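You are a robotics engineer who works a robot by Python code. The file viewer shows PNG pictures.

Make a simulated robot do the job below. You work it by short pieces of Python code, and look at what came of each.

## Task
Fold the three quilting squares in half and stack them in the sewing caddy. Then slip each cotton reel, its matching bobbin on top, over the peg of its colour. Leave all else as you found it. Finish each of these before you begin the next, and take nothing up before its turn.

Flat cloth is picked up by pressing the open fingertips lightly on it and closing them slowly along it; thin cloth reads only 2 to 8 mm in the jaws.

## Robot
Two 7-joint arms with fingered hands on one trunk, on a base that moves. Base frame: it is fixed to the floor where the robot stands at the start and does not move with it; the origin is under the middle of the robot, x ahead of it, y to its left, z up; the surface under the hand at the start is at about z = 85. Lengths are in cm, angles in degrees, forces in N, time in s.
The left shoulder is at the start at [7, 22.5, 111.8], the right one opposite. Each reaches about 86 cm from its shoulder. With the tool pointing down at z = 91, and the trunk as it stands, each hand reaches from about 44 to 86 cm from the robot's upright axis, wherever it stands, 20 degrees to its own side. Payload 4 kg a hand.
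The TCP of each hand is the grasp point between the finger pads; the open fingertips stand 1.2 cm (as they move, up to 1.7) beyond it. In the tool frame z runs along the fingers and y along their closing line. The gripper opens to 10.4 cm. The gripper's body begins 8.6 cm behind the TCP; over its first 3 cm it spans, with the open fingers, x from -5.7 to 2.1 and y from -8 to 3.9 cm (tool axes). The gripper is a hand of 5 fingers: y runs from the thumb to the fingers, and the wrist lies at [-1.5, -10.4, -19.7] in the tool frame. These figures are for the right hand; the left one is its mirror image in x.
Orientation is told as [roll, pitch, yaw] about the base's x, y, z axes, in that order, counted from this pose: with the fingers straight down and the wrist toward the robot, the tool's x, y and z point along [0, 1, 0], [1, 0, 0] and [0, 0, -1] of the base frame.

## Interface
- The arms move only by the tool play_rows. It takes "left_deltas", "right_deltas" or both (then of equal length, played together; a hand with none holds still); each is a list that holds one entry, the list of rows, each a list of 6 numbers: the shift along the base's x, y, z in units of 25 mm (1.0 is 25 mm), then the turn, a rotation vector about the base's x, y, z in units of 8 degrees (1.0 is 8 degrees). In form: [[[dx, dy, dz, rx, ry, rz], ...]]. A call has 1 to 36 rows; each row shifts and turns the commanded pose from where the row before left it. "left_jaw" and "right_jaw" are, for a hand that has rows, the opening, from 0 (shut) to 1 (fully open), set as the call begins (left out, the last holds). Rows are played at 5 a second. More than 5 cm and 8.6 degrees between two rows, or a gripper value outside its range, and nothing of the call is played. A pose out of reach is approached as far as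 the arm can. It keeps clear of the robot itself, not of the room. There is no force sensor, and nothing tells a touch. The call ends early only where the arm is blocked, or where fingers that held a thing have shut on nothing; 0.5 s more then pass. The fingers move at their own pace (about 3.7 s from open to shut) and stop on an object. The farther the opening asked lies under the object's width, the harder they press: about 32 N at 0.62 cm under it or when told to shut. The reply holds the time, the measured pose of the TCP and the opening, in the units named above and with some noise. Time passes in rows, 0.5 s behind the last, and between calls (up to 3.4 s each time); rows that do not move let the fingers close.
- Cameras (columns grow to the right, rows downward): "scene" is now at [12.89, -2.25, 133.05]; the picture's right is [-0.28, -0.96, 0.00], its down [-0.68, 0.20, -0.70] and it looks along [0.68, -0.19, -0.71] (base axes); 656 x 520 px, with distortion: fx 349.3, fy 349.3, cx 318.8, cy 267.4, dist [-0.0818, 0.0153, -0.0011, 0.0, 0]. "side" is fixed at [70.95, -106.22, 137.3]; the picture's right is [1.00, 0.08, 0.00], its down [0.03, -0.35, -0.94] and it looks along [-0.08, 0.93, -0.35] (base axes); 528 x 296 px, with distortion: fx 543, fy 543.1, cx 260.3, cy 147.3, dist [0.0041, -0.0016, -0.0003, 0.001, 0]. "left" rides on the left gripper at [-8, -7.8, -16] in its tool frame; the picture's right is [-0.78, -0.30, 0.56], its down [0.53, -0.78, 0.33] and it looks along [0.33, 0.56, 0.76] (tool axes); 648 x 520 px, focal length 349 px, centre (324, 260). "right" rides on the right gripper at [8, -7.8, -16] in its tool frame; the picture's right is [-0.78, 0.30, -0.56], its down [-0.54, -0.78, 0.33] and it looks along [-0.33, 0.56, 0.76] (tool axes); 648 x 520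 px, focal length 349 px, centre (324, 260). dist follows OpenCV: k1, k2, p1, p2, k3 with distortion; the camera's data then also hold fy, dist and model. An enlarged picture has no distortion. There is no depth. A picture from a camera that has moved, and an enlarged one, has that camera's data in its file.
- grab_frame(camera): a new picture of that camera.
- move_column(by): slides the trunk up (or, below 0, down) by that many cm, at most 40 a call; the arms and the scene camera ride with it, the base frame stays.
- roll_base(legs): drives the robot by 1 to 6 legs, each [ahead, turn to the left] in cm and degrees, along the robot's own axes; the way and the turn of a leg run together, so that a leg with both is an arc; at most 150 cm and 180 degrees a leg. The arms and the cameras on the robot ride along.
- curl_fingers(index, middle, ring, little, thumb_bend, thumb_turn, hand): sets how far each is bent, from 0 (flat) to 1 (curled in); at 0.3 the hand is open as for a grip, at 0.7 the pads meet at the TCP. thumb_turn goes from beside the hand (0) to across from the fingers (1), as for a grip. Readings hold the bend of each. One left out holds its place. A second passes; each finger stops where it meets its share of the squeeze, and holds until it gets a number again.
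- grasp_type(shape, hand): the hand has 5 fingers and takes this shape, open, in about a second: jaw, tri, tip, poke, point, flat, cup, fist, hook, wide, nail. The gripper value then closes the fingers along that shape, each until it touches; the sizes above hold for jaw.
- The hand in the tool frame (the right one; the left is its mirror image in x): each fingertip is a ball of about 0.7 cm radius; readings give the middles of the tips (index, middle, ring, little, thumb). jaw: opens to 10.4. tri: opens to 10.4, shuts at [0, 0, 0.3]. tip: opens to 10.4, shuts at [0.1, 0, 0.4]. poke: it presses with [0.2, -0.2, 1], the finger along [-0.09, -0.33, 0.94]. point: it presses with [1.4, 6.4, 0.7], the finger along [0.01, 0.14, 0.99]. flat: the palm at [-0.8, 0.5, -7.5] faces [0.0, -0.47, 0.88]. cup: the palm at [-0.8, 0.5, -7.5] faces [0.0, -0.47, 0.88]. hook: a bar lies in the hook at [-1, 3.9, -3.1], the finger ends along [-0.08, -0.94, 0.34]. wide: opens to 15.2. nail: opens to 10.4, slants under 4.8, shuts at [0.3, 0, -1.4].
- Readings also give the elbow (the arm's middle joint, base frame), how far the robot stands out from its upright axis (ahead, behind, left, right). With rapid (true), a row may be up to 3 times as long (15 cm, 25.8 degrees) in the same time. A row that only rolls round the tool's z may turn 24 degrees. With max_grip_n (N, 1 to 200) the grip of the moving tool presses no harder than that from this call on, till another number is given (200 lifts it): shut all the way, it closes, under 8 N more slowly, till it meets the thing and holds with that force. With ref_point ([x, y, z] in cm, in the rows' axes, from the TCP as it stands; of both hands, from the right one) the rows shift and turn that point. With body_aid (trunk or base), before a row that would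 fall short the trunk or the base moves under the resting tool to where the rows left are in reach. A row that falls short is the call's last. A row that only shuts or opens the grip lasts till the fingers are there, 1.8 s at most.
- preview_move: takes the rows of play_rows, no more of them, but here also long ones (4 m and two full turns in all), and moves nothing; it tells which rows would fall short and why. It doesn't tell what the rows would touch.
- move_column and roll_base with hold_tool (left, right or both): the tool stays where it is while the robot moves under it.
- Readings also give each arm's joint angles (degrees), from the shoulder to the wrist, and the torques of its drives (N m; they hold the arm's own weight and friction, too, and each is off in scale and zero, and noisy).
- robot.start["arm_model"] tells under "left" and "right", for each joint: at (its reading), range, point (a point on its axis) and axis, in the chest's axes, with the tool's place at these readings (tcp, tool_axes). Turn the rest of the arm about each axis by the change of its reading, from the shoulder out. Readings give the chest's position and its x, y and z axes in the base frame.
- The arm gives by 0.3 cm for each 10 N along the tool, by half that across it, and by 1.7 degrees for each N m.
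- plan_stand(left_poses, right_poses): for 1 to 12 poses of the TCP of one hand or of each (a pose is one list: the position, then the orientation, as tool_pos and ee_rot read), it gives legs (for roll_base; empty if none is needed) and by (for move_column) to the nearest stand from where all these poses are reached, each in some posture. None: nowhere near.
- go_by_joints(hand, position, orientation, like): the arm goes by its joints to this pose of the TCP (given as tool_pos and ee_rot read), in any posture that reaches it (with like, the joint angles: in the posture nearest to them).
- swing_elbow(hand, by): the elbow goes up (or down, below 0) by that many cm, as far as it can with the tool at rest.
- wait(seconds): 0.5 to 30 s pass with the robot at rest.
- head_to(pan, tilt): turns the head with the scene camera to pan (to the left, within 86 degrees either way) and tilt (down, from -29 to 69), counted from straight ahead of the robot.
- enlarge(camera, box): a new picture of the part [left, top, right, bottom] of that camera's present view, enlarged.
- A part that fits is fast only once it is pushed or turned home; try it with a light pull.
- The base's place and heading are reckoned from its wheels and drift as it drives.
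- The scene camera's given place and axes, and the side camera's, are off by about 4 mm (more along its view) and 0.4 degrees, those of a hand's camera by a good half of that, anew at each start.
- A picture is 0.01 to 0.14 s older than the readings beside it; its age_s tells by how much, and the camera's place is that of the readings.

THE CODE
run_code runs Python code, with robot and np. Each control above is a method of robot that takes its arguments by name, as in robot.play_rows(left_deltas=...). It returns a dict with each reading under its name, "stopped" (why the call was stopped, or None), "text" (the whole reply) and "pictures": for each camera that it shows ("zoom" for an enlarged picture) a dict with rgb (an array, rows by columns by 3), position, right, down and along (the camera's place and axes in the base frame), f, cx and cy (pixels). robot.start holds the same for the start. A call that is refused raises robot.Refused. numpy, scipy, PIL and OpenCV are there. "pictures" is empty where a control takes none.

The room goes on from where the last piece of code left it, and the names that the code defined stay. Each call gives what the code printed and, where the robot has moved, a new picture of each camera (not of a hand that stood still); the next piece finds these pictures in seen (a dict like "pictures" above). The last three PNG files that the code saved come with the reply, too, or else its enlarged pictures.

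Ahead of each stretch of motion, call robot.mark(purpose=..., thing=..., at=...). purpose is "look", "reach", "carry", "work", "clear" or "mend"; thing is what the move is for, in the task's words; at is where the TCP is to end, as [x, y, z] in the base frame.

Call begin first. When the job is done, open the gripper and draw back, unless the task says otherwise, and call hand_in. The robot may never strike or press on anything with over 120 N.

Request:
begin()

```text
The code runs in /workdir/runs/start0.
time: 0.0
left_tool_pos: [52.13, 19.59, 106.03]
left_ee_rot: [0.3, 0.0, 0.0]
left_grip_width: 10.37
left_shape: jaw
left_bend: [0.3, 0.3, 0.3, 0.3, 0.3, 0.97]
left_fingertips: [[-0.54, 5.82, 0.33], [1.07, 5.93, 0.41], [2.79, 6.0, -0.02], [4.29, 5.7, -1.88], [0.0, -5.95, 0.15]]
left_joint angles: [90.7, 49.9, -63.8, 115.8, 68.3, -97.1, 59.1]
left_joint torques: [14.23, -0.35, 6.54, -1.36, -0.67, 0.28, 0.07]
left_elbow: [29.6, 46.6, 112.9]
right_tool_pos: [48.44, -17.86, 96.45]
right_ee_rot: [0.0, 0.0, 0.0]
right_grip_width: 10.37
right_shape: jaw
right_bend: [0.3, 0.3, 0.3, 0.3, 0.3, 0.97]
right_fingertips: [[0.55, 5.79, 0.22], [-1.06, 5.88, 0.39], [-2.73, 5.91, 0.06], [-4.25, 5.66, -1.91], [-0.03, -5.9, 0.15]]
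right_joint angles: [69.7, 50.2, -57.3, 128.6, 54.2, -98.0, 65.3]
right_joint torques: [9.05, 1.95, 7.7, 1.23, -0.56, 0.47, -0.14]
right_elbow: [28.4, -46.8, 105.0]
trunk travel left (down, up): [-61.3, 32.7]
robot x, y, heading: [-0.03, 0.03, 0.2]
stands out: [60.0, 27.0, 54.0, 54.0]
chest position: [0.02, -0.0, 111.79]
chest axes: [[1.0, 0.0, -0.0002], [0.0, 1.0, 0.0], [0.0002, 0.0, 1.0]]
head pan, tilt: [-16.0, 45.4]
at 0 s; pictures: scene, right, left, side
```

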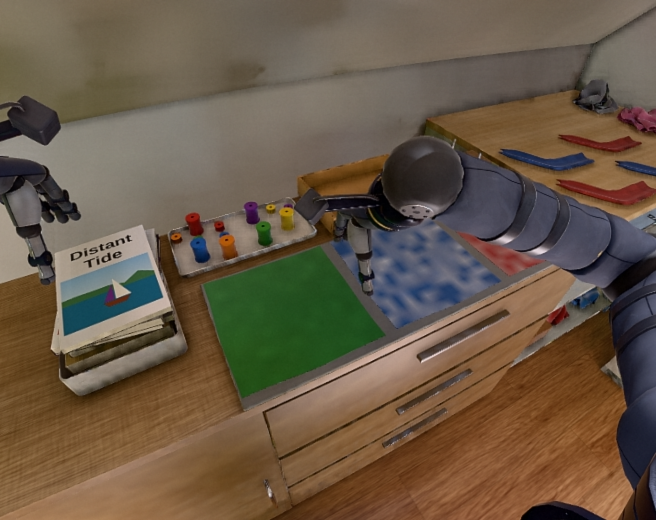

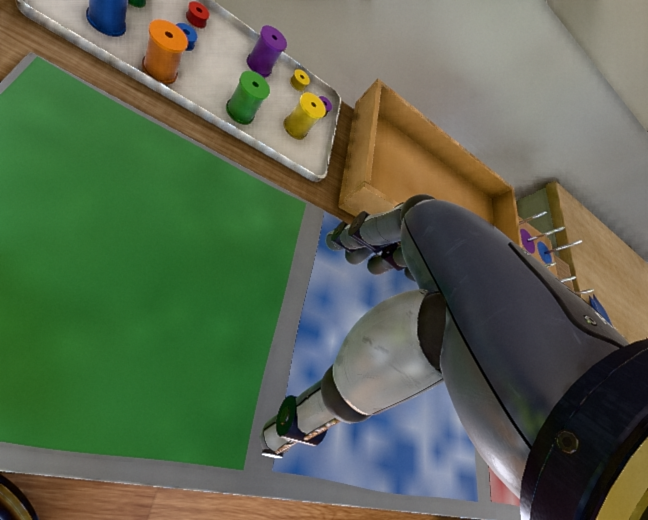

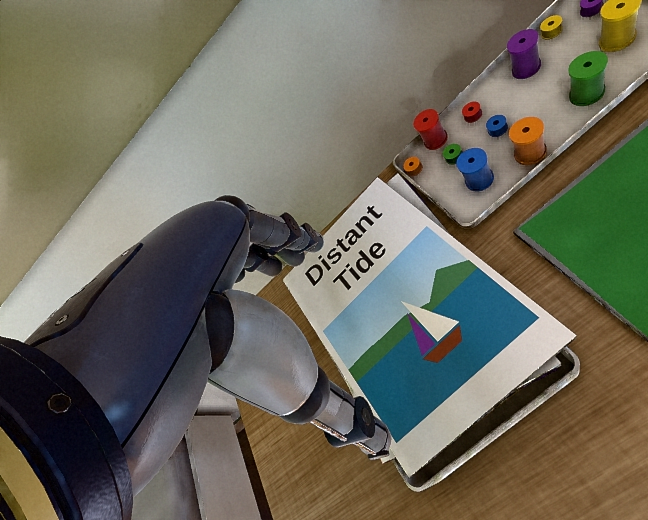

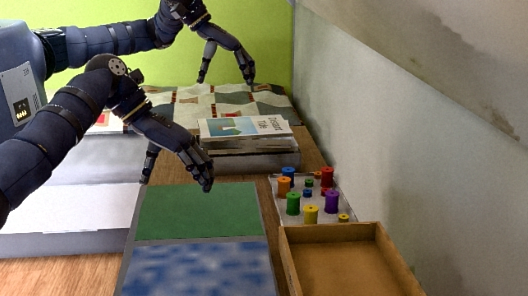

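```python
import json
print(robot.start.keys())
print(robot.start['text'])
print(robot.start['arm_model'])
for k,v in robot.start['pictures'].items():
    print(k,{a:(b if a!='rgb' else b.shape) for a,b in v.items()})
r=robot.enlarge(camera='scene',box=[150,170,350,300])
r=robot.enlarge(camera='side',box=[250,150,450,296])
r=robot.enlarge(camera='right',box=[460,160,640,340])
```

```text
dict_keys(['stopped', 'text', 'time', 'left_tool_pos', 'left_ee_rot', 'left_grip_width', 'left_shape', 'left_bend', 'left_fingertips', 'left_joint angles', 'left_joint torques', 'left_elbow', 'right_tool_pos', 'right_ee_rot', 'right_grip_width', 'right_shape', 'right_bend', 'right_fingertips', 'right_joint angles', 'right_joint torques', 'right_elbow', 'trunk travel left (down, up)', 'robot x, y, heading', 'stands out', 'chest position', 'chest axes', 'head pan, tilt', 'pictures', 'arm_model'])
time: 0.0
left_tool_pos: [52.13, 19.59, 106.03]
left_ee_rot: [0.3, 0.0, 0.0]
left_grip_width: 10.37
left_shape: jaw
left_bend: [0.3, 0.3, 0.3, 0.3, 0.3, 0.97]
left_fingertips: [[-0.54, 5.82, 0.33], [1.07, 5.93, 0.41], [2.79, 6.0, -0.02], [4.29, 5.7, -1.88], [0.0, -5.95, 0.15]]
left_joint angles: [90.7, 49.9, -63.8, 115.8, 68.3, -97.1, 59.1]
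left_joint torques: [14.23, -0.35, 6.54, -1.36, -0.67, 0.28, 0.07]
left_elbow: [29.6, 46.6, 112.9]
right_tool_pos: [48.44, -17.86, 96.45]
right_ee_rot: [0.0, 0.0, 0.0]
right_grip_width: 10.37
right_shape: jaw
right_bend: [0.3, 0.3, 0.3, 0.3, 0.3, 0.97]
right_fingertips: [[0.55, 5.79, 0.22], [-1.06, 5.88, 0.39], [-2.73, 5.91, 0.06], [-4.25, 5.66, -1.91], [-0.03, -5.9, 0.15]]
right_joint angles: [69.7, 50.2, -57.3, 128.6, 54.2, -98.0, 65.3]
right_joint torques: [9.05, 1.95, 7.7, 1.23, -0.56, 0.47, -0.14]
right_elbow: [28.4, -46.8, 105.0]
trunk travel left (down, up): [-61.3, 32.7]
robot x, y, heading: [-0.03, 0.03, 0.2]
stands out: [60.0, 27.0, 54.0, 54.0]
chest position: [0.02, -0.0, 111.79]
chest axes: [[1.0, 0.0, -0.0002], [0.0, 1.0, 0.0], [0.0002, 0.0, 1.0]]
head pan, tilt: [-16.0, 45.4]
{'left': {'at': [90.66, 49.91, -63.81, 115.85, 68.3, -97.09, 59.13], 'range': [[-66.0, 170.0], [-23.0, 147.0], [-147.0, 147.0], [2.0, 144.0], [-164.0, 164.0], [-115.0, 115.0], [-172.0, 172.0]], 'point': [[6.98, 15.5, 0.01], [6.98, 22.5, 0.01], [13.36, 30.07, 0.08], [29.59, 46.59, 1.16], [34.64, 39.0, 5.54], [41.65, 21.0, 14.0], [44.96, 21.02, 9.6]], 'axis': [[0.0, -1.0, 0.0], [-0.0117, 0.0, 0.9999], [-0.6439, -0.765, -0.0076], [0.3482, -0.2842, -0.8933], [-0.3324, 0.8536, -0.4011], [-0.6856, -0.5107, -0.5187], [-0.6016, -0.0035, 0.7988]], 'slides': [False, False, False, False, False, False, False], 'tcp': [52.09, 19.59, -5.74], 'tool_axes': [[0.0, 1.0, 0.0044], [1.0, 0.0, -0.0002], [-0.0002, 0.0044, -1.0]]}, 'right': {'at': [69.71, 50.15, -57.31, 128.55, 54.24, -97.95, 65.35], 'range': [[-66.0, 170.0], [-23.0, 147.0], [-147.0, 147.0], [2.0, 144.0], [-164.0, 164.0], [-115.0, 115.0], [-172.0, 172.0]], 'point': [[6.98, -15.5, 0.01], [6.98, -22.5, 0.01], [12.93, -30.1, -2.19], [28.4, -46.76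, -6.76], [32.77, -38.36, -3.18], [37.95, -19.38, 4.39], [41.26, -19.38, 0.0]], 'axis': [[0.0, -1.0, 0.0], [-0.3466, 0.0, -0.938], [0.6011, -0.7677, -0.2221], [-0.0973, -0.3461, 0.9331], [0.2457, 0.9002, 0.3595], [0.7258, -0.4167, 0.5473], [0.6024, 0.0007, -0.7982]], 'slides': [False, False, False, False, False, False, False], 'tcp': [48.41, -17.87, -15.32], 'tool_axes': [[-0.0008, 1.0, 0.0003], [1.0, 0.0008, 0.0007], [0.0007, 0.0003, -1.0]]}}
scene {'position': array([ 12.89,  -2.25, 133.05]), 'right': array([-2.756e-01, -9.613e-01,  1.000e-04]), 'down': array([-0.6841,  0.1961, -0.7026]), 'along': array([ 0.6753, -0.1937, -0.7116]), 'f': 349.3, 'cx': 318.8, 'cy': 267.4, 'fy': 349.3, 'dist': array([-0.0818,  0.0153, -0.0011,  0.    ,  0.    ]), 'model': 'radial', 'age_s': 0.036, 'rgb': (520, 656, 3)}
right {'position': array([ 40.59,  -9.84, 112.35]), 'right': array([ 0.2967, -0.7752,  0.5576]), 'down': array([-0.7764, -0.5358, -0.3319]), 'along': array([ 0.5561, -0.3344, -0.7608]), 'f': 348.7, 'cx': 324.0, 'cy': 260.0, 'age_s': 0.032, 'rgb': (520, 648, 3)}
left {'position': array([ 44.42,  11.43, 122.06]), 'right': array([-0.2965, -0.7743, -0.5591]), 'down': array([-0.7771,  0.5358, -0.3301]), 'along': array([ 0.5552,  0.3365, -0.7607]), 'f': 348.7, 'cx': 324.0, 'cy': 260.0, 'age_s': 0.033, 'rgb': (520, 648, 3)}
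side {'position': array([  70.95, -106.22,  137.3 ]), 'right': array([0.9966, 0.0823, 0.    ]), 'down': array([ 0.0291, -0.3526, -0.9353]), 'along': array([-0.077 ,  0.9321, -0.3538]), 'f': 543.0, 'cx': 260.3, 'cy': 147.3, 'fy': 543.1, 'dist': array([ 0.0041, -0.0016, -0.0003,  0.001 ,  0.    ]), 'model': 'radial', 'age_s': 0.043, 'rgb': (296, 528, 3)}
at 0 s; pictures: 002_zoom.png, 003_zoom.png, 004_zoom.png
```

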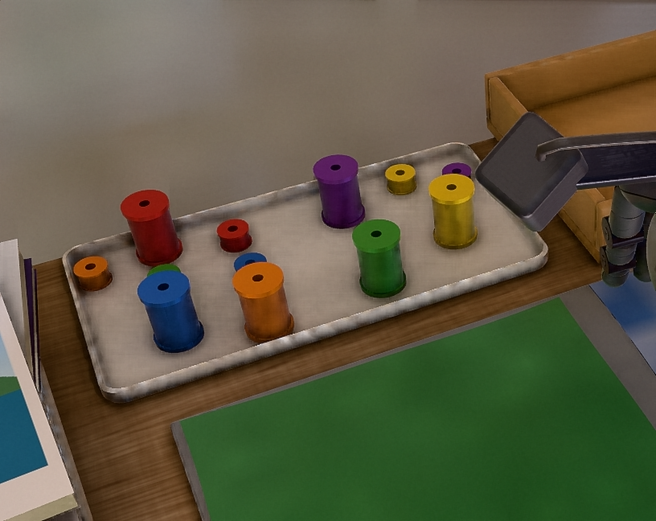

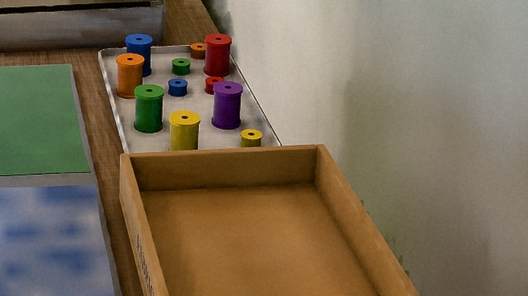

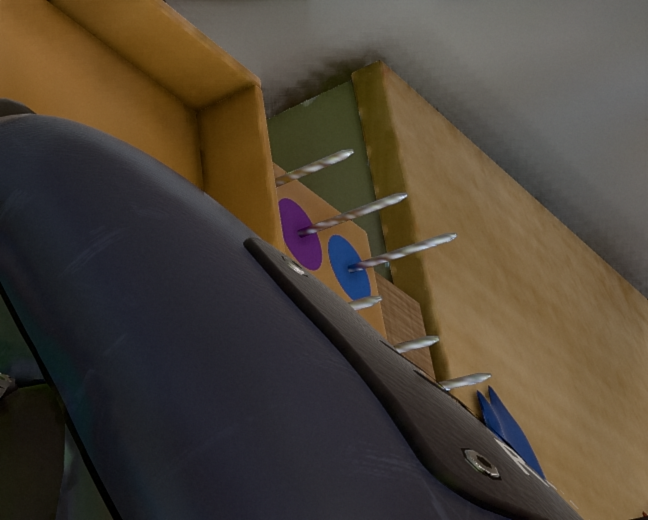

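```python
import cv2
from PIL import Image, ImageDraw
from scipy.spatial.transform import Rotation as Rot
np.set_printoptions(precision=2,suppress=True,linewidth=160)
def Kd(p):
    K=np.array([[p['f'],0,p['cx']],[0,p.get('fy',p['f']),p['cy']],[0,0,1.]])
    d=np.array(p.get('dist',np.zeros(5)),float)
    return K,d
def Rm(p): return np.array([p['right'],p['down'],p['along']],float)
def ray(p,uv):
    K,d=Kd(p)
    n=cv2.undistortPointsIter(np.array([[uv]],float),K,d,None,None,(cv2.TERM_CRITERIA_COUNT|cv2.TERM_CRITERIA_EPS,50,1e-9))[0,0]
    v=Rm(p).T@np.array([n[0],n[1],1.]); return np.array(p['position'],float),v/np.linalg.norm(v)
def onz(p,uv,z):
    o,v=ray(p,uv); return o+v*(z-o[2])/v[2]
def proj(p,X):
    K,d=Kd(p); X=np.atleast_2d(np.array(X,float))
    c=(X-np.array(p['position']))@Rm(p).T
    uv,_=cv2.projectPoints(c,np.zeros(3),np.zeros(3),K,d); return uv[:,0,:].squeeze()
def tri(*obs):
    A=np.zeros((3,3));b=np.zeros(3);rs=[]
    for p,uv in obs:
        o,v=ray(p,uv);M=np.eye(3)-np.outer(v,v);A+=M;b+=M@o;rs.append((o,M))
    X=np.linalg.solve(A,b); return X,[round(float(np.linalg.norm(M@(X-o))),2) for o,M in rs]
def ortho(p,z,x0,x1,y0,y1,s=10):
    # top view: up = +x, left = +y
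    xs=np.arange(x1,x0,-1/s); ys=np.arange(y1,y0,-1/s)
    X,Y=np.meshgrid(xs,ys,indexing='ij'); P=np.stack([X.ravel(),Y.ravel(),np.full(X.size,z)],1)
    c=(P-np.array(p['position']))@Rm(p).T
    K,d=Kd(p); xn=c[:,0]/c[:,2]; yn=c[:,1]/c[:,2]; r2=xn**2+yn**2
    f=1+d[0]*r2+d[1]*r2**2+d[4]*r2**3
    xd=xn*f+2*d[2]*xn*yn+d[3]*(r2+2*xn**2); yd=yn*f+d[2]*(r2+2*yn**2)+2*d[3]*xn*yn
    u=K[0,0]*xd+K[0,2]; v=K[1,1]*yd+K[1,2]; bad=(c[:,2]<=0)|(r2>3); u[bad]=-10
    im=cv2.remap(p['rgb'],u.reshape(X.shape).astype('f4'),v.reshape(X.shape).astype('f4'),cv2.INTER_CUBIC)
    im=Image.fromarray(im); dr=ImageDraw.Draw(im)
    st=5 if s<20 else 2
    for x in np.arange(np.ceil(x0/st)*st,x1,st):
        dr.line([(0,(x1-x)*s),(8,(x1-x)*s)],fill=(255,255,0)); dr.text((10,(x1-x)*s-5),f'{x:.0f}',fill=(255,255,0))
        for y in np.arange(np.ceil(y0/st)*st,y1,st):
            a,b=(y1-y)*s,(x1-x)*s; dr.point([(a,b),(a+1,b),(a-1,b),(a,b+1),(a,b-1)],fill=(255,255,255))
    for y in np.arange(np.ceil(y0/st)*st,y1,st):
        dr.line([((y1-y)*s,0),((y1-y)*s,8)],fill=(255,255,0)); dr.text(((y1-y)*s-8,10),f'{y:.0f}',fill=(255,255,0))
    return im
S0=robot.start['pictures']
sc,ri,le,si=S0['scene'],S0['right'],S0['left'],S0['side']
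print('green FL',tri((sc,(204,285)),(ri,(37,57)),(le,(521,231))))
print('green FR',tri((sc,(322,247)),(ri,(306,203)),(si,(264,235))))
print('green NR',tri((sc,(384,335)),(ri,(244,469)),(si,(134,240))))
for uv in [(204,285),(322,247),(384,335),(242,398),(331,243),(398,328),(500,281),(512,275),(545,262)]:
    print(uv,onz(sc,uv,85.3))
ortho(sc,85.3,30,90,-90,35,8).save('o1.png')
ortho(ri,85.3,30,90,-90,35,8).save('o2.png')
ortho(si,85.3,30,90,-90,35,8).save('o3.png')
```

```text
green FL (array([60.46,  6.4 , 84.98]), [0.37, 0.4, 0.12])
green FR (array([ 64.12, -17.3 ,  85.78]), [0.71, 0.44, 0.27])
green NR (array([ 40.69, -21.19,  85.88]), [0.5, 0.52, 0.2])
(204, 285) [59.64  6.38 85.3 ]
(322, 247) [ 63.64 -17.49  85.3 ]
(384, 335) [ 40.48 -21.16  85.3 ]
(242, 398) [36.15  2.42 85.3 ]
(331, 243) [ 64.31 -19.62  85.3 ]
(398, 328) [ 41.09 -23.93  85.3 ]
(500, 281) [ 45.27 -47.16  85.3 ]
(512, 275) [ 45.94 -50.46  85.3 ]
(545, 262) [ 47.05 -59.56  85.3 ]
at 0 s; pictures: o1.png, o2.png, o3.png
```

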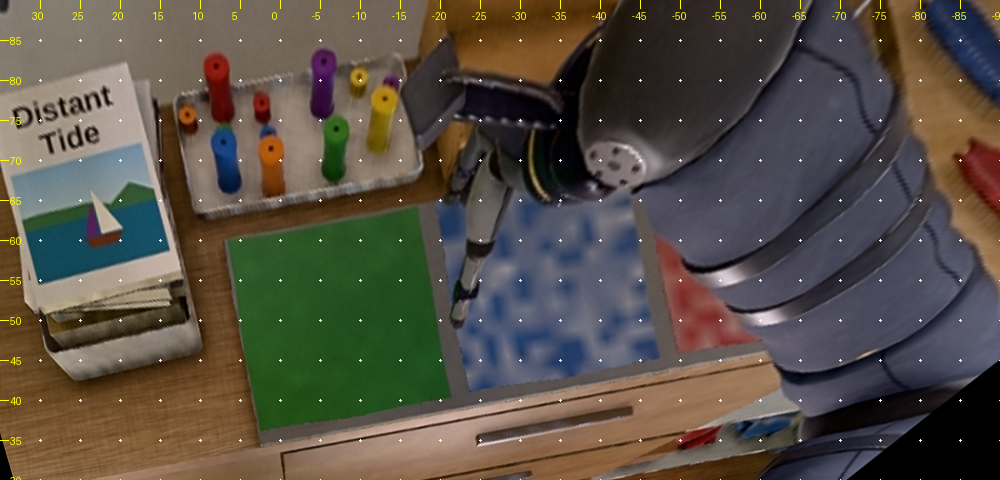

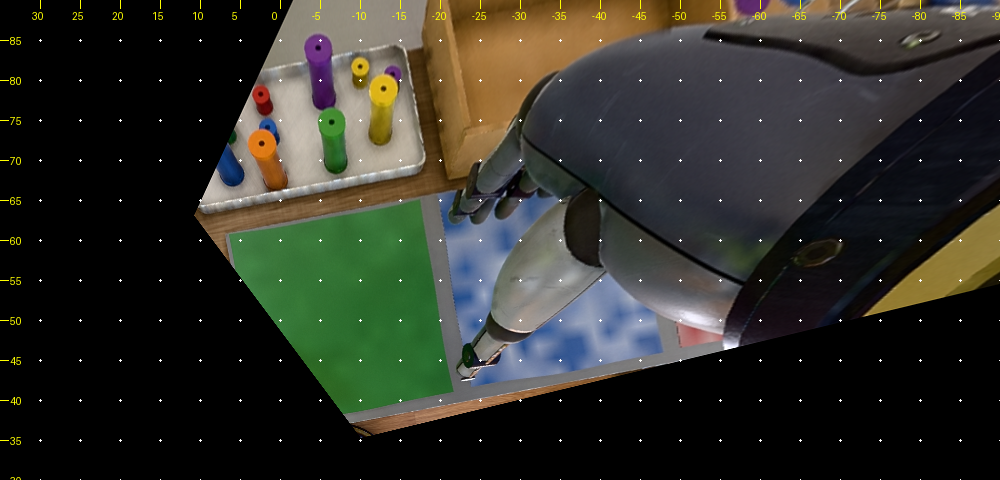

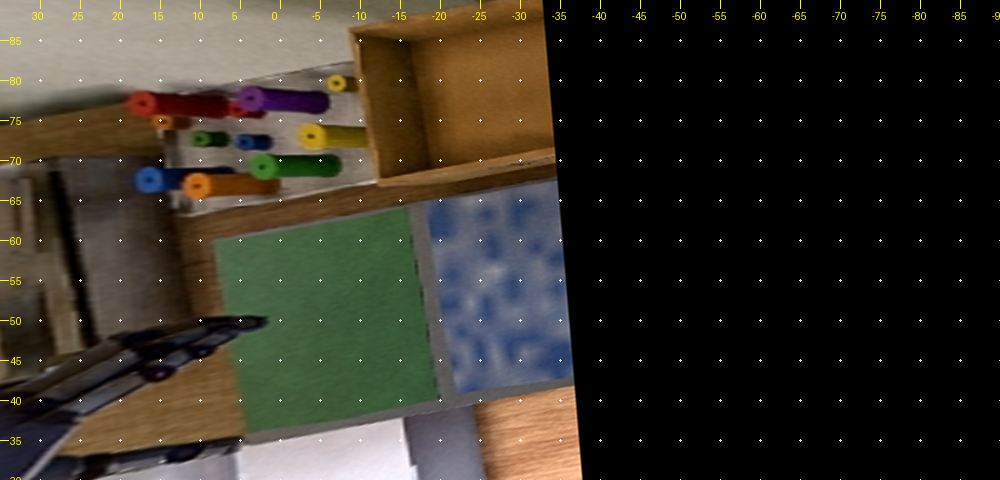

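```python
def line_from_planes(obs):
    N=[];D=[]
    for p,a,b in obs:
        o,va=ray(p,a);_,vb=ray(p,b);n=np.cross(va,vb);n/=np.linalg.norm(n);N.append(n);D.append(n@o)
    N=np.array(N);D=np.array(D);U,s,Vt=np.linalg.svd(N);d=Vt[-1]
    X=np.linalg.lstsq(np.vstack([N,d]),np.append(D,0),rcond=None)[0];return X,d,s
print(line_from_planes([(sc,(65,121),(585,45)),(si,(296,4),(527,146)),(le,(240,2),(2,305))]))
for n,k in [('caddy far-left top',[(sc,(298,177)),(ri,(378,79)),(si,(381,221))]),('caddy near-left top',[(ri,(341,191)),(si,(279,226))])]:
    print(n,tri(*k))
robot.mark(purpose='look',thing='floor and sideboard to the right')
r=robot.head_to(pan=-70,tilt=62)
print(r['text'])
```

```text
(array([105.41,  22.22, 102.45]), array([-0.22,  0.97,  0.02]), array([1.72, 0.19, 0.  ]))
caddy far-left top (array([ 85.28, -17.66,  89.76]), [0.63, 0.24, 0.41])
caddy near-left top (array([ 66.83, -19.19,  88.74]), [0.47, 0.47])
time: 1.6
left_tool_pos: [52.13, 19.59, 106.03]
left_ee_rot: [0.3, 0.0, 0.0]
left_grip_width: 10.37
left_shape: jaw
left_bend: [0.3, 0.3, 0.3, 0.3, 0.3, 0.97]
left_fingertips: [[-0.54, 5.82, 0.33], [1.07, 5.93, 0.41], [2.79, 6.0, -0.02], [4.29, 5.7, -1.88], [0.0, -5.95, 0.15]]
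left_joint angles: [90.7, 49.9, -63.8, 115.8, 68.3, -97.1, 59.1]
left_joint torques: [14.24, -0.43, 6.6, -1.51, -0.69, 0.29, 0.06]
left_elbow: [29.6, 46.6, 112.9]
right_tool_pos: [48.44, -17.86, 96.45]
right_ee_rot: [0.0, 0.0, 0.0]
right_grip_width: 10.37
right_shape: jaw
right_bend: [0.3, 0.3, 0.3, 0.3, 0.3, 0.97]
right_fingertips: [[0.55, 5.79, 0.22], [-1.06, 5.88, 0.39], [-2.73, 5.91, 0.06], [-4.25, 5.66, -1.91], [-0.03, -5.9, 0.15]]
right_joint angles: [69.7, 50.2, -57.3, 128.6, 54.2, -98.0, 65.3]
right_joint torques: [8.71, 2.28, 7.49, 0.92, -0.51, 0.34, -0.1]
right_elbow: [28.4, -46.8, 105.0]
trunk travel left (down, up): [-61.3, 32.7]
robot x, y, heading: [-0.03, 0.03, 0.2]
stands out: [60.0, 27.0, 54.0, 54.0]
chest position: [0.02, -0.0, 111.79]
chest axes: [[1.0, 0.0, -0.0002], [0.0, 1.0, 0.0], [0.0002, 0.0, 1.0]]
head pan, tilt: [-70.0, 62.1]
at 2 s; pictures: scene, side
```

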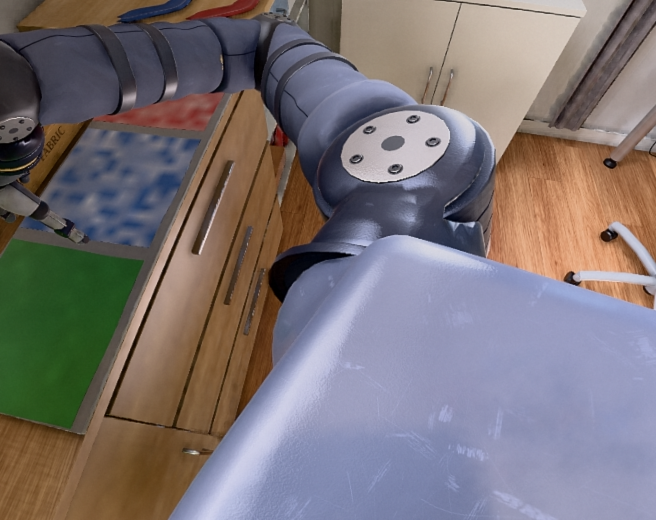

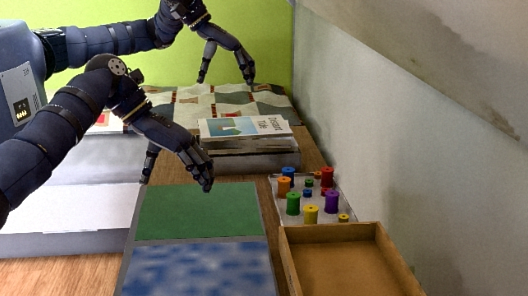

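```python
sc2=seen['scene']
ortho(sc2,0,-110,70,-190,30,4).save('o1.png')
ortho(sc2,85.4,25,90,-100,15,8).save('o2.png')
th=np.radians(9.3); U=np.array([np.cos(th),np.sin(th),0]);V=np.array([-np.sin(th),np.cos(th),0])
o,v=ray(sc,(590,44)); 
for u in (85,95,107):
    t=(u-o@U)/(v@U); C=o+t*v
    o2,v2=ray(sc,(655,9)); t2=(C@V-o2@V)/(v2@V); D=o2+t2*v2
    print(u,C,C@V,D,D@U,np.degrees(np.arctan2(D[2]-C[2],u-D@U)))
print(robot.plan_stand(left_poses=[[38,0,86,0,0,0],[70,-34,92,0,0,0],[47,-52,86,0,0,0]],right_poses=[[41,-20,86,0,0,0],[75,-50,92,0,0,0],[50,-72,86,0,0,0]]))
```

```text
85 [ 105.24 -116.66  110.11] -132.1355560099438 [  92.43 -118.76  121.36] 72.0262205614946 40.92805615470565
95 [ 117.95 -132.41  106.95] -149.7328454662631 [ 103.38 -134.8   119.75] 80.24025734713324 40.92805615470563
107 [ 133.2  -151.31  103.16] -170.84959281384624 [ 116.52 -154.04  117.82] 90.09710148989961 40.92805615470564
{'stopped': None, 'text': 'legs: [[0.0, -78.7], [38.24, 0.0], [0.0, 78.7]]\nby: 10.0', 'legs': [[0.0, -78.7], [38.24, 0.0], [0.0, 78.7]], 'by': 10.0, 'pictures': {}}
at 2 s; pictures: scene, side, o1.png, o2.png
```

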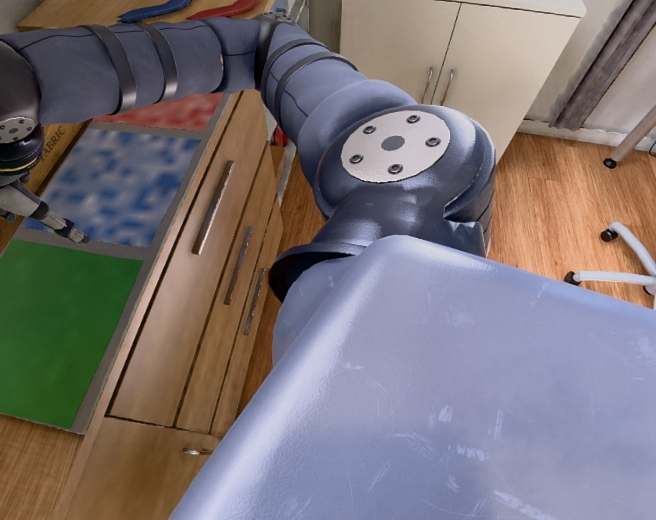

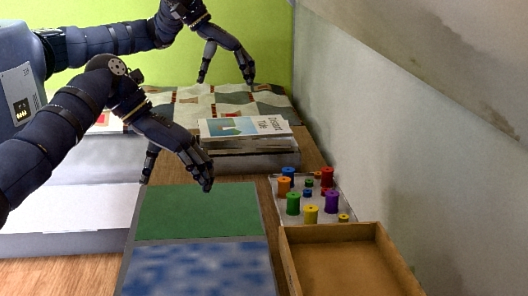

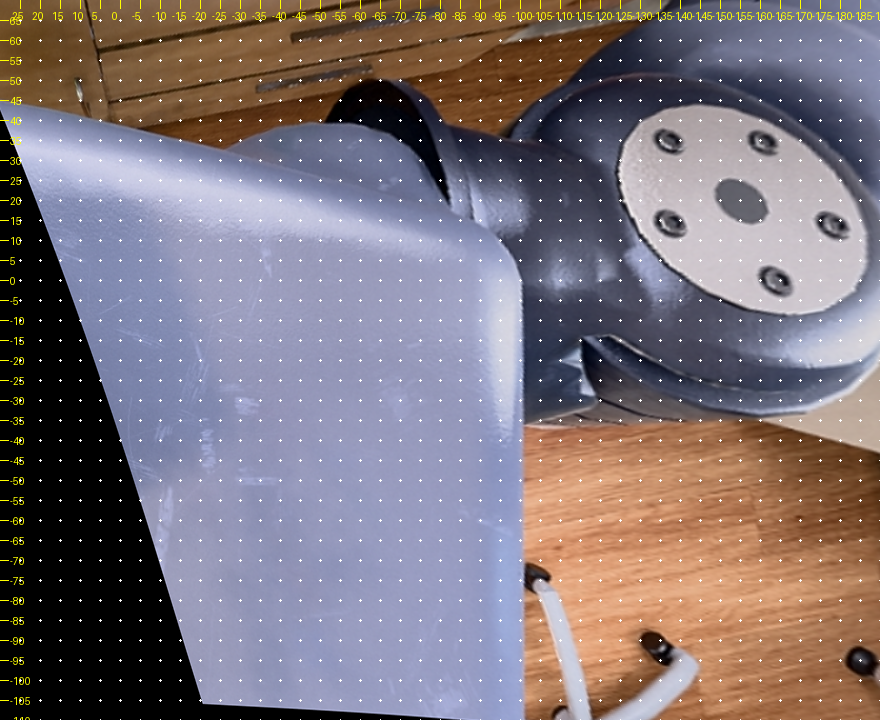

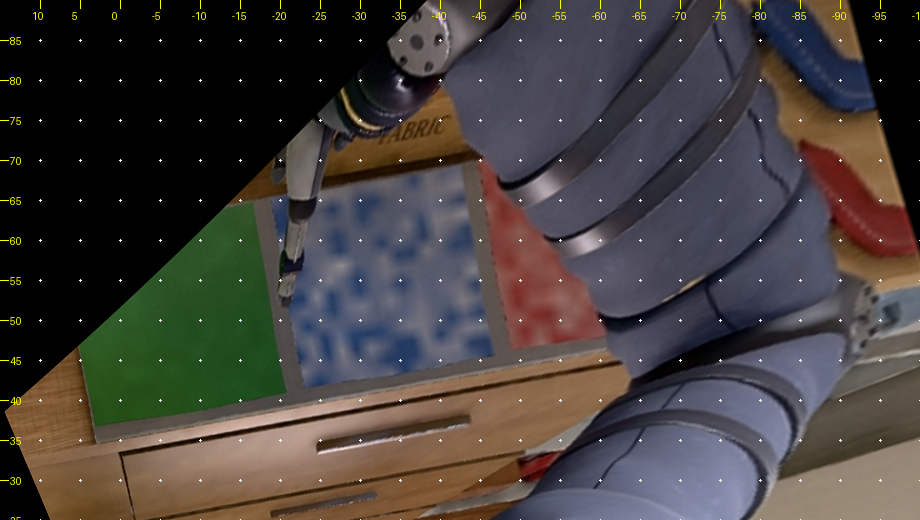

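```python
from scipy.optimize import least_squares
AM=robot.start['arm_model']
R0=np.array([[0,1,0],[1,0,0],[0,0,-1.]]).T
def Rrpy(rpy): return Rot.from_euler('xyz',rpy,degrees=True).as_matrix()@R0
def rpy_of(R): return Rot.from_matrix(R@R0.T).as_euler('xyz',degrees=True)
def fk(h,q):
    m=AM[h];R=np.eye(3);t=np.zeros(3);pts=[]
    for i in range(7):
        a=np.array(m['axis'][i]);p=np.array(m['point'][i]);pts.append(R@p+t)
        Ri=Rot.from_rotvec(a/np.linalg.norm(a)*np.radians(q[i]-m['at'][i])).as_matrix()
        t=t+R@(p-Ri@p);R=R@Ri
    return R@np.array(m['tcp'])+t,R@np.array(m['tool_axes']).T,pts
def ik(h,p,R,q0=None,marg=4):
    m=AM[h];rg=np.array(m['range']);q0=np.array(m['at']) if q0 is None else np.array(q0)
    def f(q):
        P,Q,_=fk(h,q);return np.r_[P-p,20*Rot.from_matrix(Q@R.T).as_rotvec(),0.002*(q-q0)]
    s=least_squares(f,np.clip(q0,rg[:,0]+marg+.1,rg[:,1]-marg-.1),bounds=(rg[:,0]+marg,rg[:,1]-marg),max_nfev=60)
    return s.x,np.linalg.norm(s.fun[:6])
def uv_(X): return np.array([X@U,X@V,X[2]])
for n,px,z in [('caddy FR top',(514,188),89.4),('caddy FL top',(378,79),89.4),('caddy NL top',(341,191),89.4),('purple',(529,239),86.3),('blue',(546,251),86.3)]:
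    print(n,uv_(onz(ri,px,z)))
def test(h,stand,hd,cz,P,rpy):
    Rz=Rot.from_euler('z',-hd,degrees=True).as_matrix()
    p=Rz@(np.array(P)-[stand[0],stand[1],cz]);q,e=ik(h,p,Rz@Rrpy(rpy));return q,e
for cz in (112,120,126):
  print('chest',cz)
  for n,c,u,z in [('green',-15.4,48.4,86.5),('greenup',-15.4,48.4,103),('blue',-42,48.4,86.5),('red',-68.7,48.4,86.5),('redup',-68.7,48.4,103),('caddy',-47,76,88)]:
    o=''
    for h,s in (('left',1),('right',-1)):
        q,e=test(h,(0,-43),0,cz,(u,c+10*s,z),(0,0,-12*s));o+=f' {h} {np.round(q)} {e:.2f}'
    print(n,o)
r=robot.enlarge(camera='right',box=[0,400,150,520])
```

```text
caddy FR top [ 83.49 -62.33  89.4 ]
caddy FL top [ 82.49 -31.65  89.4 ]
caddy NL top [ 61.54 -29.32  89.4 ]
purple [ 79.12 -71.37  86.3 ]
blue [ 79.35 -77.06  86.3 ]
chest 112
green  left [ 70.  86. -80. 117.  69. -47.  26.] 0.00 right [ 69.  -7. -80.  89.  32. -93.  75.] 0.00
greenup  left [ 85.  83. -64. 114.  86. -74.  20.] 0.00 right [  88.  -10.  -69.   87.   49. -103.   72.] 0.00
blue  left [ 69.  45. -78. 125.  42. -81.  67.] 0.00 right [ 61.  39. -69. 124.  39. -87.  63.] 0.00
red  left [ 76.  -3. -86.  93.  39. -89.  81.] 0.00 right [ 56.  84. -65. 119.  65. -50.  29.] 0.00
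redup  left [ 94.  -4. -76.  90.  58. -98.  77.] 0.00 right [ 69.  80. -47. 116.  82. -78.  23.] 0.00
caddy  left [ 80.   9. -75.  45.  58. -59.  27.] 0.00 right [ 75.  18. -63.  51.  54. -62.  19.] 0.00
chest 120
green  left [ 62.  82. -86. 112.  57. -37.  32.] 0.00 right [ 61.  -6. -85.  84.  25. -86.  76.] 0.00
greenup  left [ 78.  86. -73. 117.  79. -60.  22.] 0.00 right [ 79.  -8. -74.  90.  41. -99.  74.] 0.00
blue  left [ 60.  44. -83. 120.  31. -73.  69.] 0.00 right [ 53.  39. -74. 119.  28. -78.  64.] 0.00
red  left [ 67.  -3. -91.  88.  31. -83.  82.] 0.00 right [ 49.  80. -71. 114.  54. -41.  35.] 0.00
redup  left [ 85.  -3. -81.  93.  49. -94.  79.] 0.00 right [ 64.  84. -57. 119.  76. -63.  25.] 0.00
caddy  left [ 74.   6. -77.  39.  56. -50.  26.] 0.00 right [ 69.  15. -65.  46.  52. -53.  17.] 0.00
chest 126
green  left [ 56.  78. -88. 106.  48. -30.  39.] 0.00 right [ 56.  -7. -87.  79.  19. -79.  76.] 0.00
greenup  left [ 73.  86. -78. 117.  72. -51.  24.] 0.00 right [ 72.  -7. -78.  89.  35. -95.  75.] 0.00
blue  left [ 54.  43. -85. 114.  23. -67.  70.] 0.00 right [ 47.  38. -77. 113.  21. -71.  66.] 0.00
red  left [ 61.  -3. -94.  82.  25. -77.  82.] 0.00 right [ 44.  76. -74. 108.  45. -34.  40.] 0.00
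redup  left [ 79.  -3. -85.  93.  42. -91.  81.] 0.00 right [ 59.  84. -63. 119.  69. -54.  28.] 0.00
caddy  left [ 70.   1. -77.  27.  57. -42.  20.] 0.01 right [ 66.  12. -65.  36.  52. -45.  14.] 0.01
at 2 s; pictures: 009_zoom.png
```

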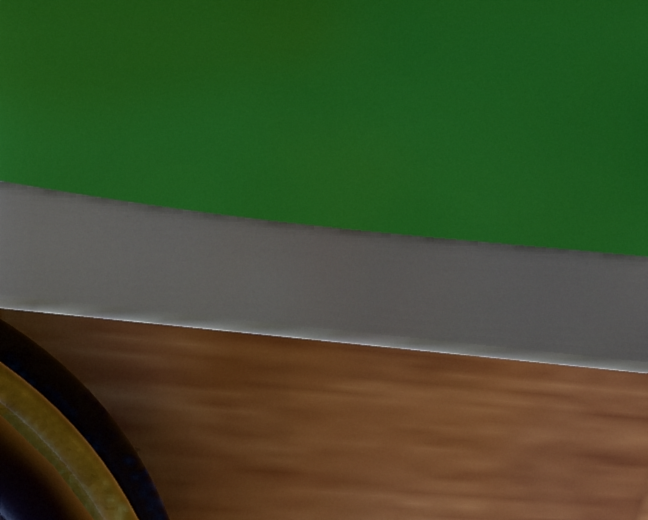

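```python
X,e=tri((sc,(427,119)),(ri,(556,181)));print(X,uv_(X),e)
for px in [(628,222),(558,182),(502,151)]: print(uv_(onz(sc,px,X[2])))
X,e=tri((sc,(501,151)),(ri,(592,295)));print(X,uv_(X),e)
X,e=tri((sc,(56,252)),(le,(283,277)),(si,(281,115)));print('book',X,uv_(X),e)
```

```text
[115.21 -69.04  86.58] [102.54 -86.75  86.58] [0.66, 0.66]
[ 36.58 -94.59  86.58]
[ 55.41 -93.58  86.58]
[ 74.08 -92.58  86.58]
[ 92.39 -82.81  84.77] [ 77.79 -96.65  84.77] [0.72, 0.72]
book [65.17 28.86 94.99] [68.98 17.95 94.99] [0.37, 0.31, 0.18]
at 2 s; pictures: none, as the robot has not moved
```

```python
def show(r,keys=('time','stopped','left_tool_pos','left_ee_rot','left_grip_width','right_tool_pos','right_ee_rot','right_grip_width','robot x, y, heading')):
    global last
    last=r
    print({k:r.get(k) for k in keys})
robot.mark(purpose='reach',thing='quilting squares',at=[58.5,-16,112])
r=robot.move_column(by=6); show(r)
r=robot.roll_base(legs=[[0,-79.6],[43,0],[0,88.7]]); print(r['text'])
r=robot.head_to(pan=0,tilt=50); show(r)
```

```text
{'time': 2.9, 'stopped': None, 'left_tool_pos': [52.12, 19.59, 111.96], 'left_ee_rot': [0.3, 0.1, 0.0], 'left_grip_width': 10.37, 'right_tool_pos': [48.45, -17.89, 102.44], 'right_ee_rot': [0.0, 0.0, 0.0], 'right_grip_width': 10.37, 'robot x, y, heading': [-0.03, 0.03, 0.2]}
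time: 13.1
left_tool_pos: [55.92, -17.0, 112.06]
left_ee_rot: [0.3, 0.0, 7.9]
left_grip_width: 10.37
left_shape: jaw
left_bend: [0.3, 0.3, 0.3, 0.3, 0.3, 0.97]
left_fingertips: [[-0.54, 5.82, 0.33], [1.07, 5.93, 0.41], [2.79, 6.0, -0.02], [4.29, 5.7, -1.88], [0.0, -5.95, 0.15]]
left_joint angles: [91.0, 49.9, -63.9, 115.7, 68.5, -97.1, 59.0]
left_joint torques: [14.18, -1.01, 6.36, -1.7, -0.78, 0.33, 0.12]
left_elbow: [29.9, 6.6, 118.9]
right_tool_pos: [57.41, -54.59, 102.44]
right_ee_rot: [0.0, 0.0, 8.0]
right_grip_width: 10.37
right_shape: jaw
right_bend: [0.3, 0.3, 0.3, 0.3, 0.3, 0.97]
right_fingertips: [[0.55, 5.79, 0.22], [-1.06, 5.88, 0.39], [-2.73, 5.91, 0.06], [-4.25, 5.66, -1.91], [-0.03, -5.9, 0.15]]
right_joint angles: [70.0, 50.1, -57.4, 128.5, 54.4, -98.1, 65.4]
right_joint torques: [8.88, 3.02, 6.99, 1.05, -0.57, 0.43, -0.13]
right_elbow: [41.7, -86.0, 111.0]
trunk travel left (down, up): [-67.2, 26.8]
robot x, y, heading: [7.13, -43.53, 7.8]
stands out: [60.0, 27.0, 54.0, 54.0]
chest position: [7.0, -43.63, 117.66]
chest axes: [[0.9904, 0.1383, -0.0001], [-0.1383, 0.9904, -0.0002], [0.0001, 0.0002, 1.0]]
head pan, tilt: [-70.0, 62.1]
{'time': 14.9, 'stopped': None, 'left_tool_pos': [55.94, -17.03, 112.04], 'left_ee_rot': [0.3, 0.0, 7.9], 'left_grip_width': 10.37, 'right_tool_pos': [57.41, -54.62, 102.44], 'right_ee_rot': [0.0, 0.0, 8.0], 'right_grip_width': 10.37, 'robot x, y, heading': [7.13, -43.53, 7.7]}
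at 15 s; pictures: scene, right, left, side
```

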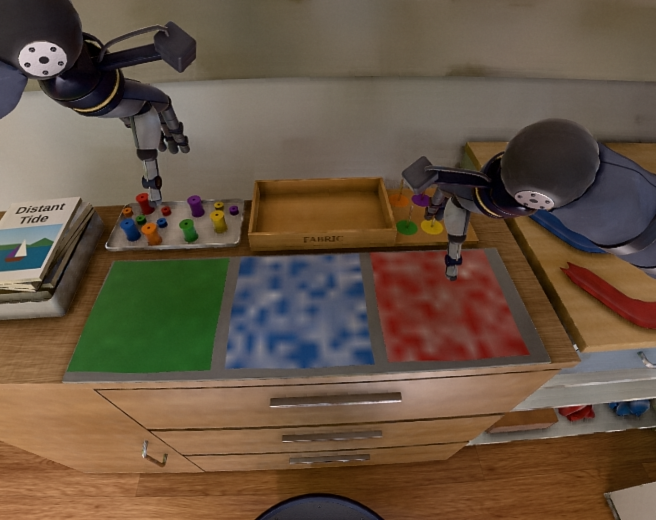

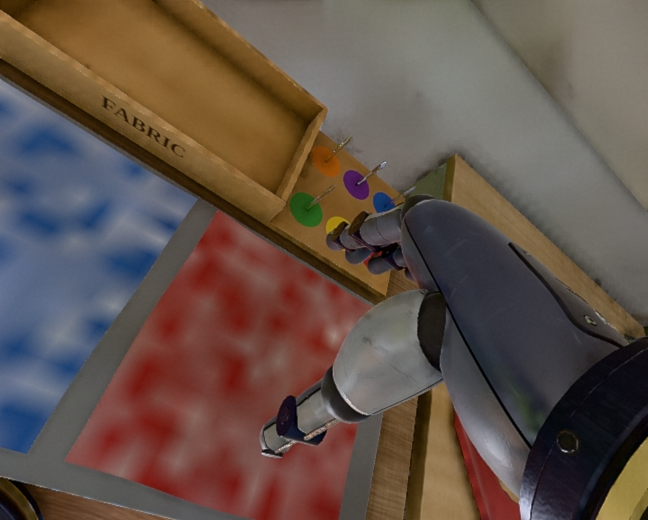

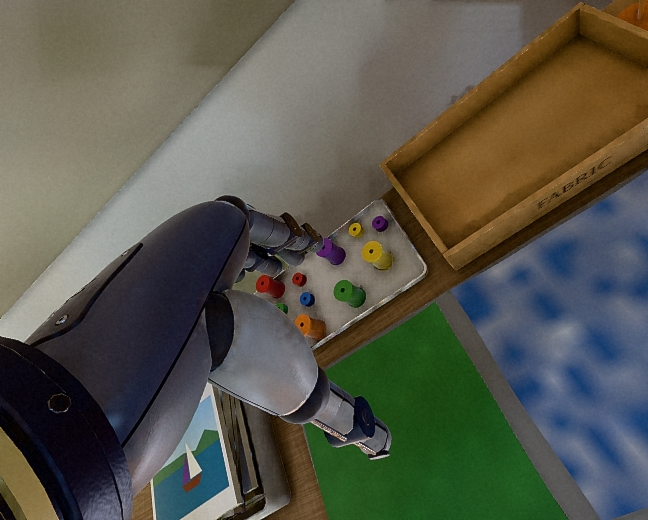

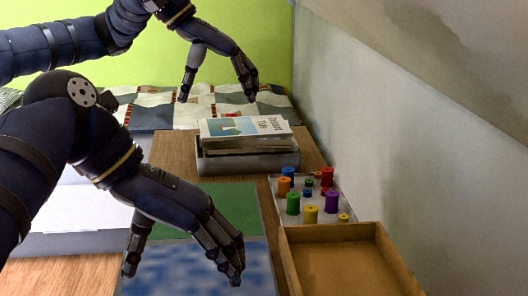

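```python
P1=dict(seen); sc,ri,le,si=P1['scene'],P1['right'],P1['left'],P1['side']
def orthouv(p,z,u0,u1,v0,v1,s=10):
    Rz=np.array([U,V,[0,0,1]])
    q=dict(p); q['position']=Rz@p['position']
    for k in ('right','down','along'): q[k]=Rz@p[k]
    return ortho(q,z,u0,u1,v0,v1,s)
def crop(p,box,s=5,name='c.png',pts=None,grid=10):
    im=Image.fromarray(p['rgb']).crop(box).resize(((box[2]-box[0])*s,(box[3]-box[1])*s),Image.BICUBIC);d=ImageDraw.Draw(im)
    for x in range(-(-box[0]//grid)*grid,box[2],grid):
        d.line([((x-box[0]+.5)*s,0),((x-box[0]+.5)*s,6)],fill='yellow');d.text(((x-box[0]+.5)*s-8,7),str(x),fill='yellow')
    for y in range(-(-box[1]//grid)*grid,box[3],grid):
        d.line([(0,(y-box[1]+.5)*s),(6,(y-box[1]+.5)*s)],fill='yellow');d.text((8,(y-box[1]+.5)*s-5),str(y),fill='yellow')
    if pts is not None:
        for a,b in np.atleast_2d(pts):
            a=(a-box[0]+.5)*s;b=(b-box[1]+.5)*s;d.ellipse([a-2,b-2,a+2,b+2],outline='cyan')
    if name: im.save(name)
    return im
for n,k in [('cad FL top',[(sc,(255,180)),(le,(381,164))]),('cad NL top',[(sc,(248,235)),(le,(445,254))]),('cad FR top',[(sc,(382,177)),(le,(582,3)),(ri,(326,108))]),('cad NR top',[(sc,(397,231)),(ri,(285,203))]),
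   ('green FR',[(sc,(230,258)),(le,(437,303))]),('blue FL',[(sc,(241,257)),(le,(454,292))]),('blue FR',[(sc,(359,253)),(ri,(197,198))]),('red FL',[(sc,(371,253)),(ri,(218,211))]),('red NL',[(sc,(388,363)),(ri,(66,461))]),('blue NR',[(sc,(374,364)),(ri,(28,453))])]:
    X,e=tri(*k);print(n,uv_(X),e)
orthouv(sc,85.5,28,90,-92,6,12).save('o1.png')
orthouv(ri,85.5,28,90,-92,6,12).save('o2.png')
orthouv(le,85.5,28,90,-92,6,12).save('o3.png')
```

```text
cad FL top [ 81.37 -31.39  89.12] [0.15, 0.15]
cad NL top [ 64.14 -31.57  87.99] [0.27, 0.27]
cad FR top [ 81.63 -61.02  89.48] [0.36, 0.11, 0.36]
cad NR top [ 68.21 -62.97  84.59] [0.4, 0.4]
green FR [ 60.71 -27.49  84.73] [0.04, 0.04]
blue FL [ 60.65 -29.92  85.07] [0.13, 0.13]
blue FR [ 62.03 -54.05  84.3 ] [0.26, 0.26]
red FL [ 62.32 -56.63  83.91] [0.29, 0.29]
red NL [ 37.31 -56.68  83.82] [0.04, 0.04]
blue NR [ 37.13 -54.27  84.01] [0.05, 0.05]
at 15 s; pictures: o1.png, o2.png, o3.png
```

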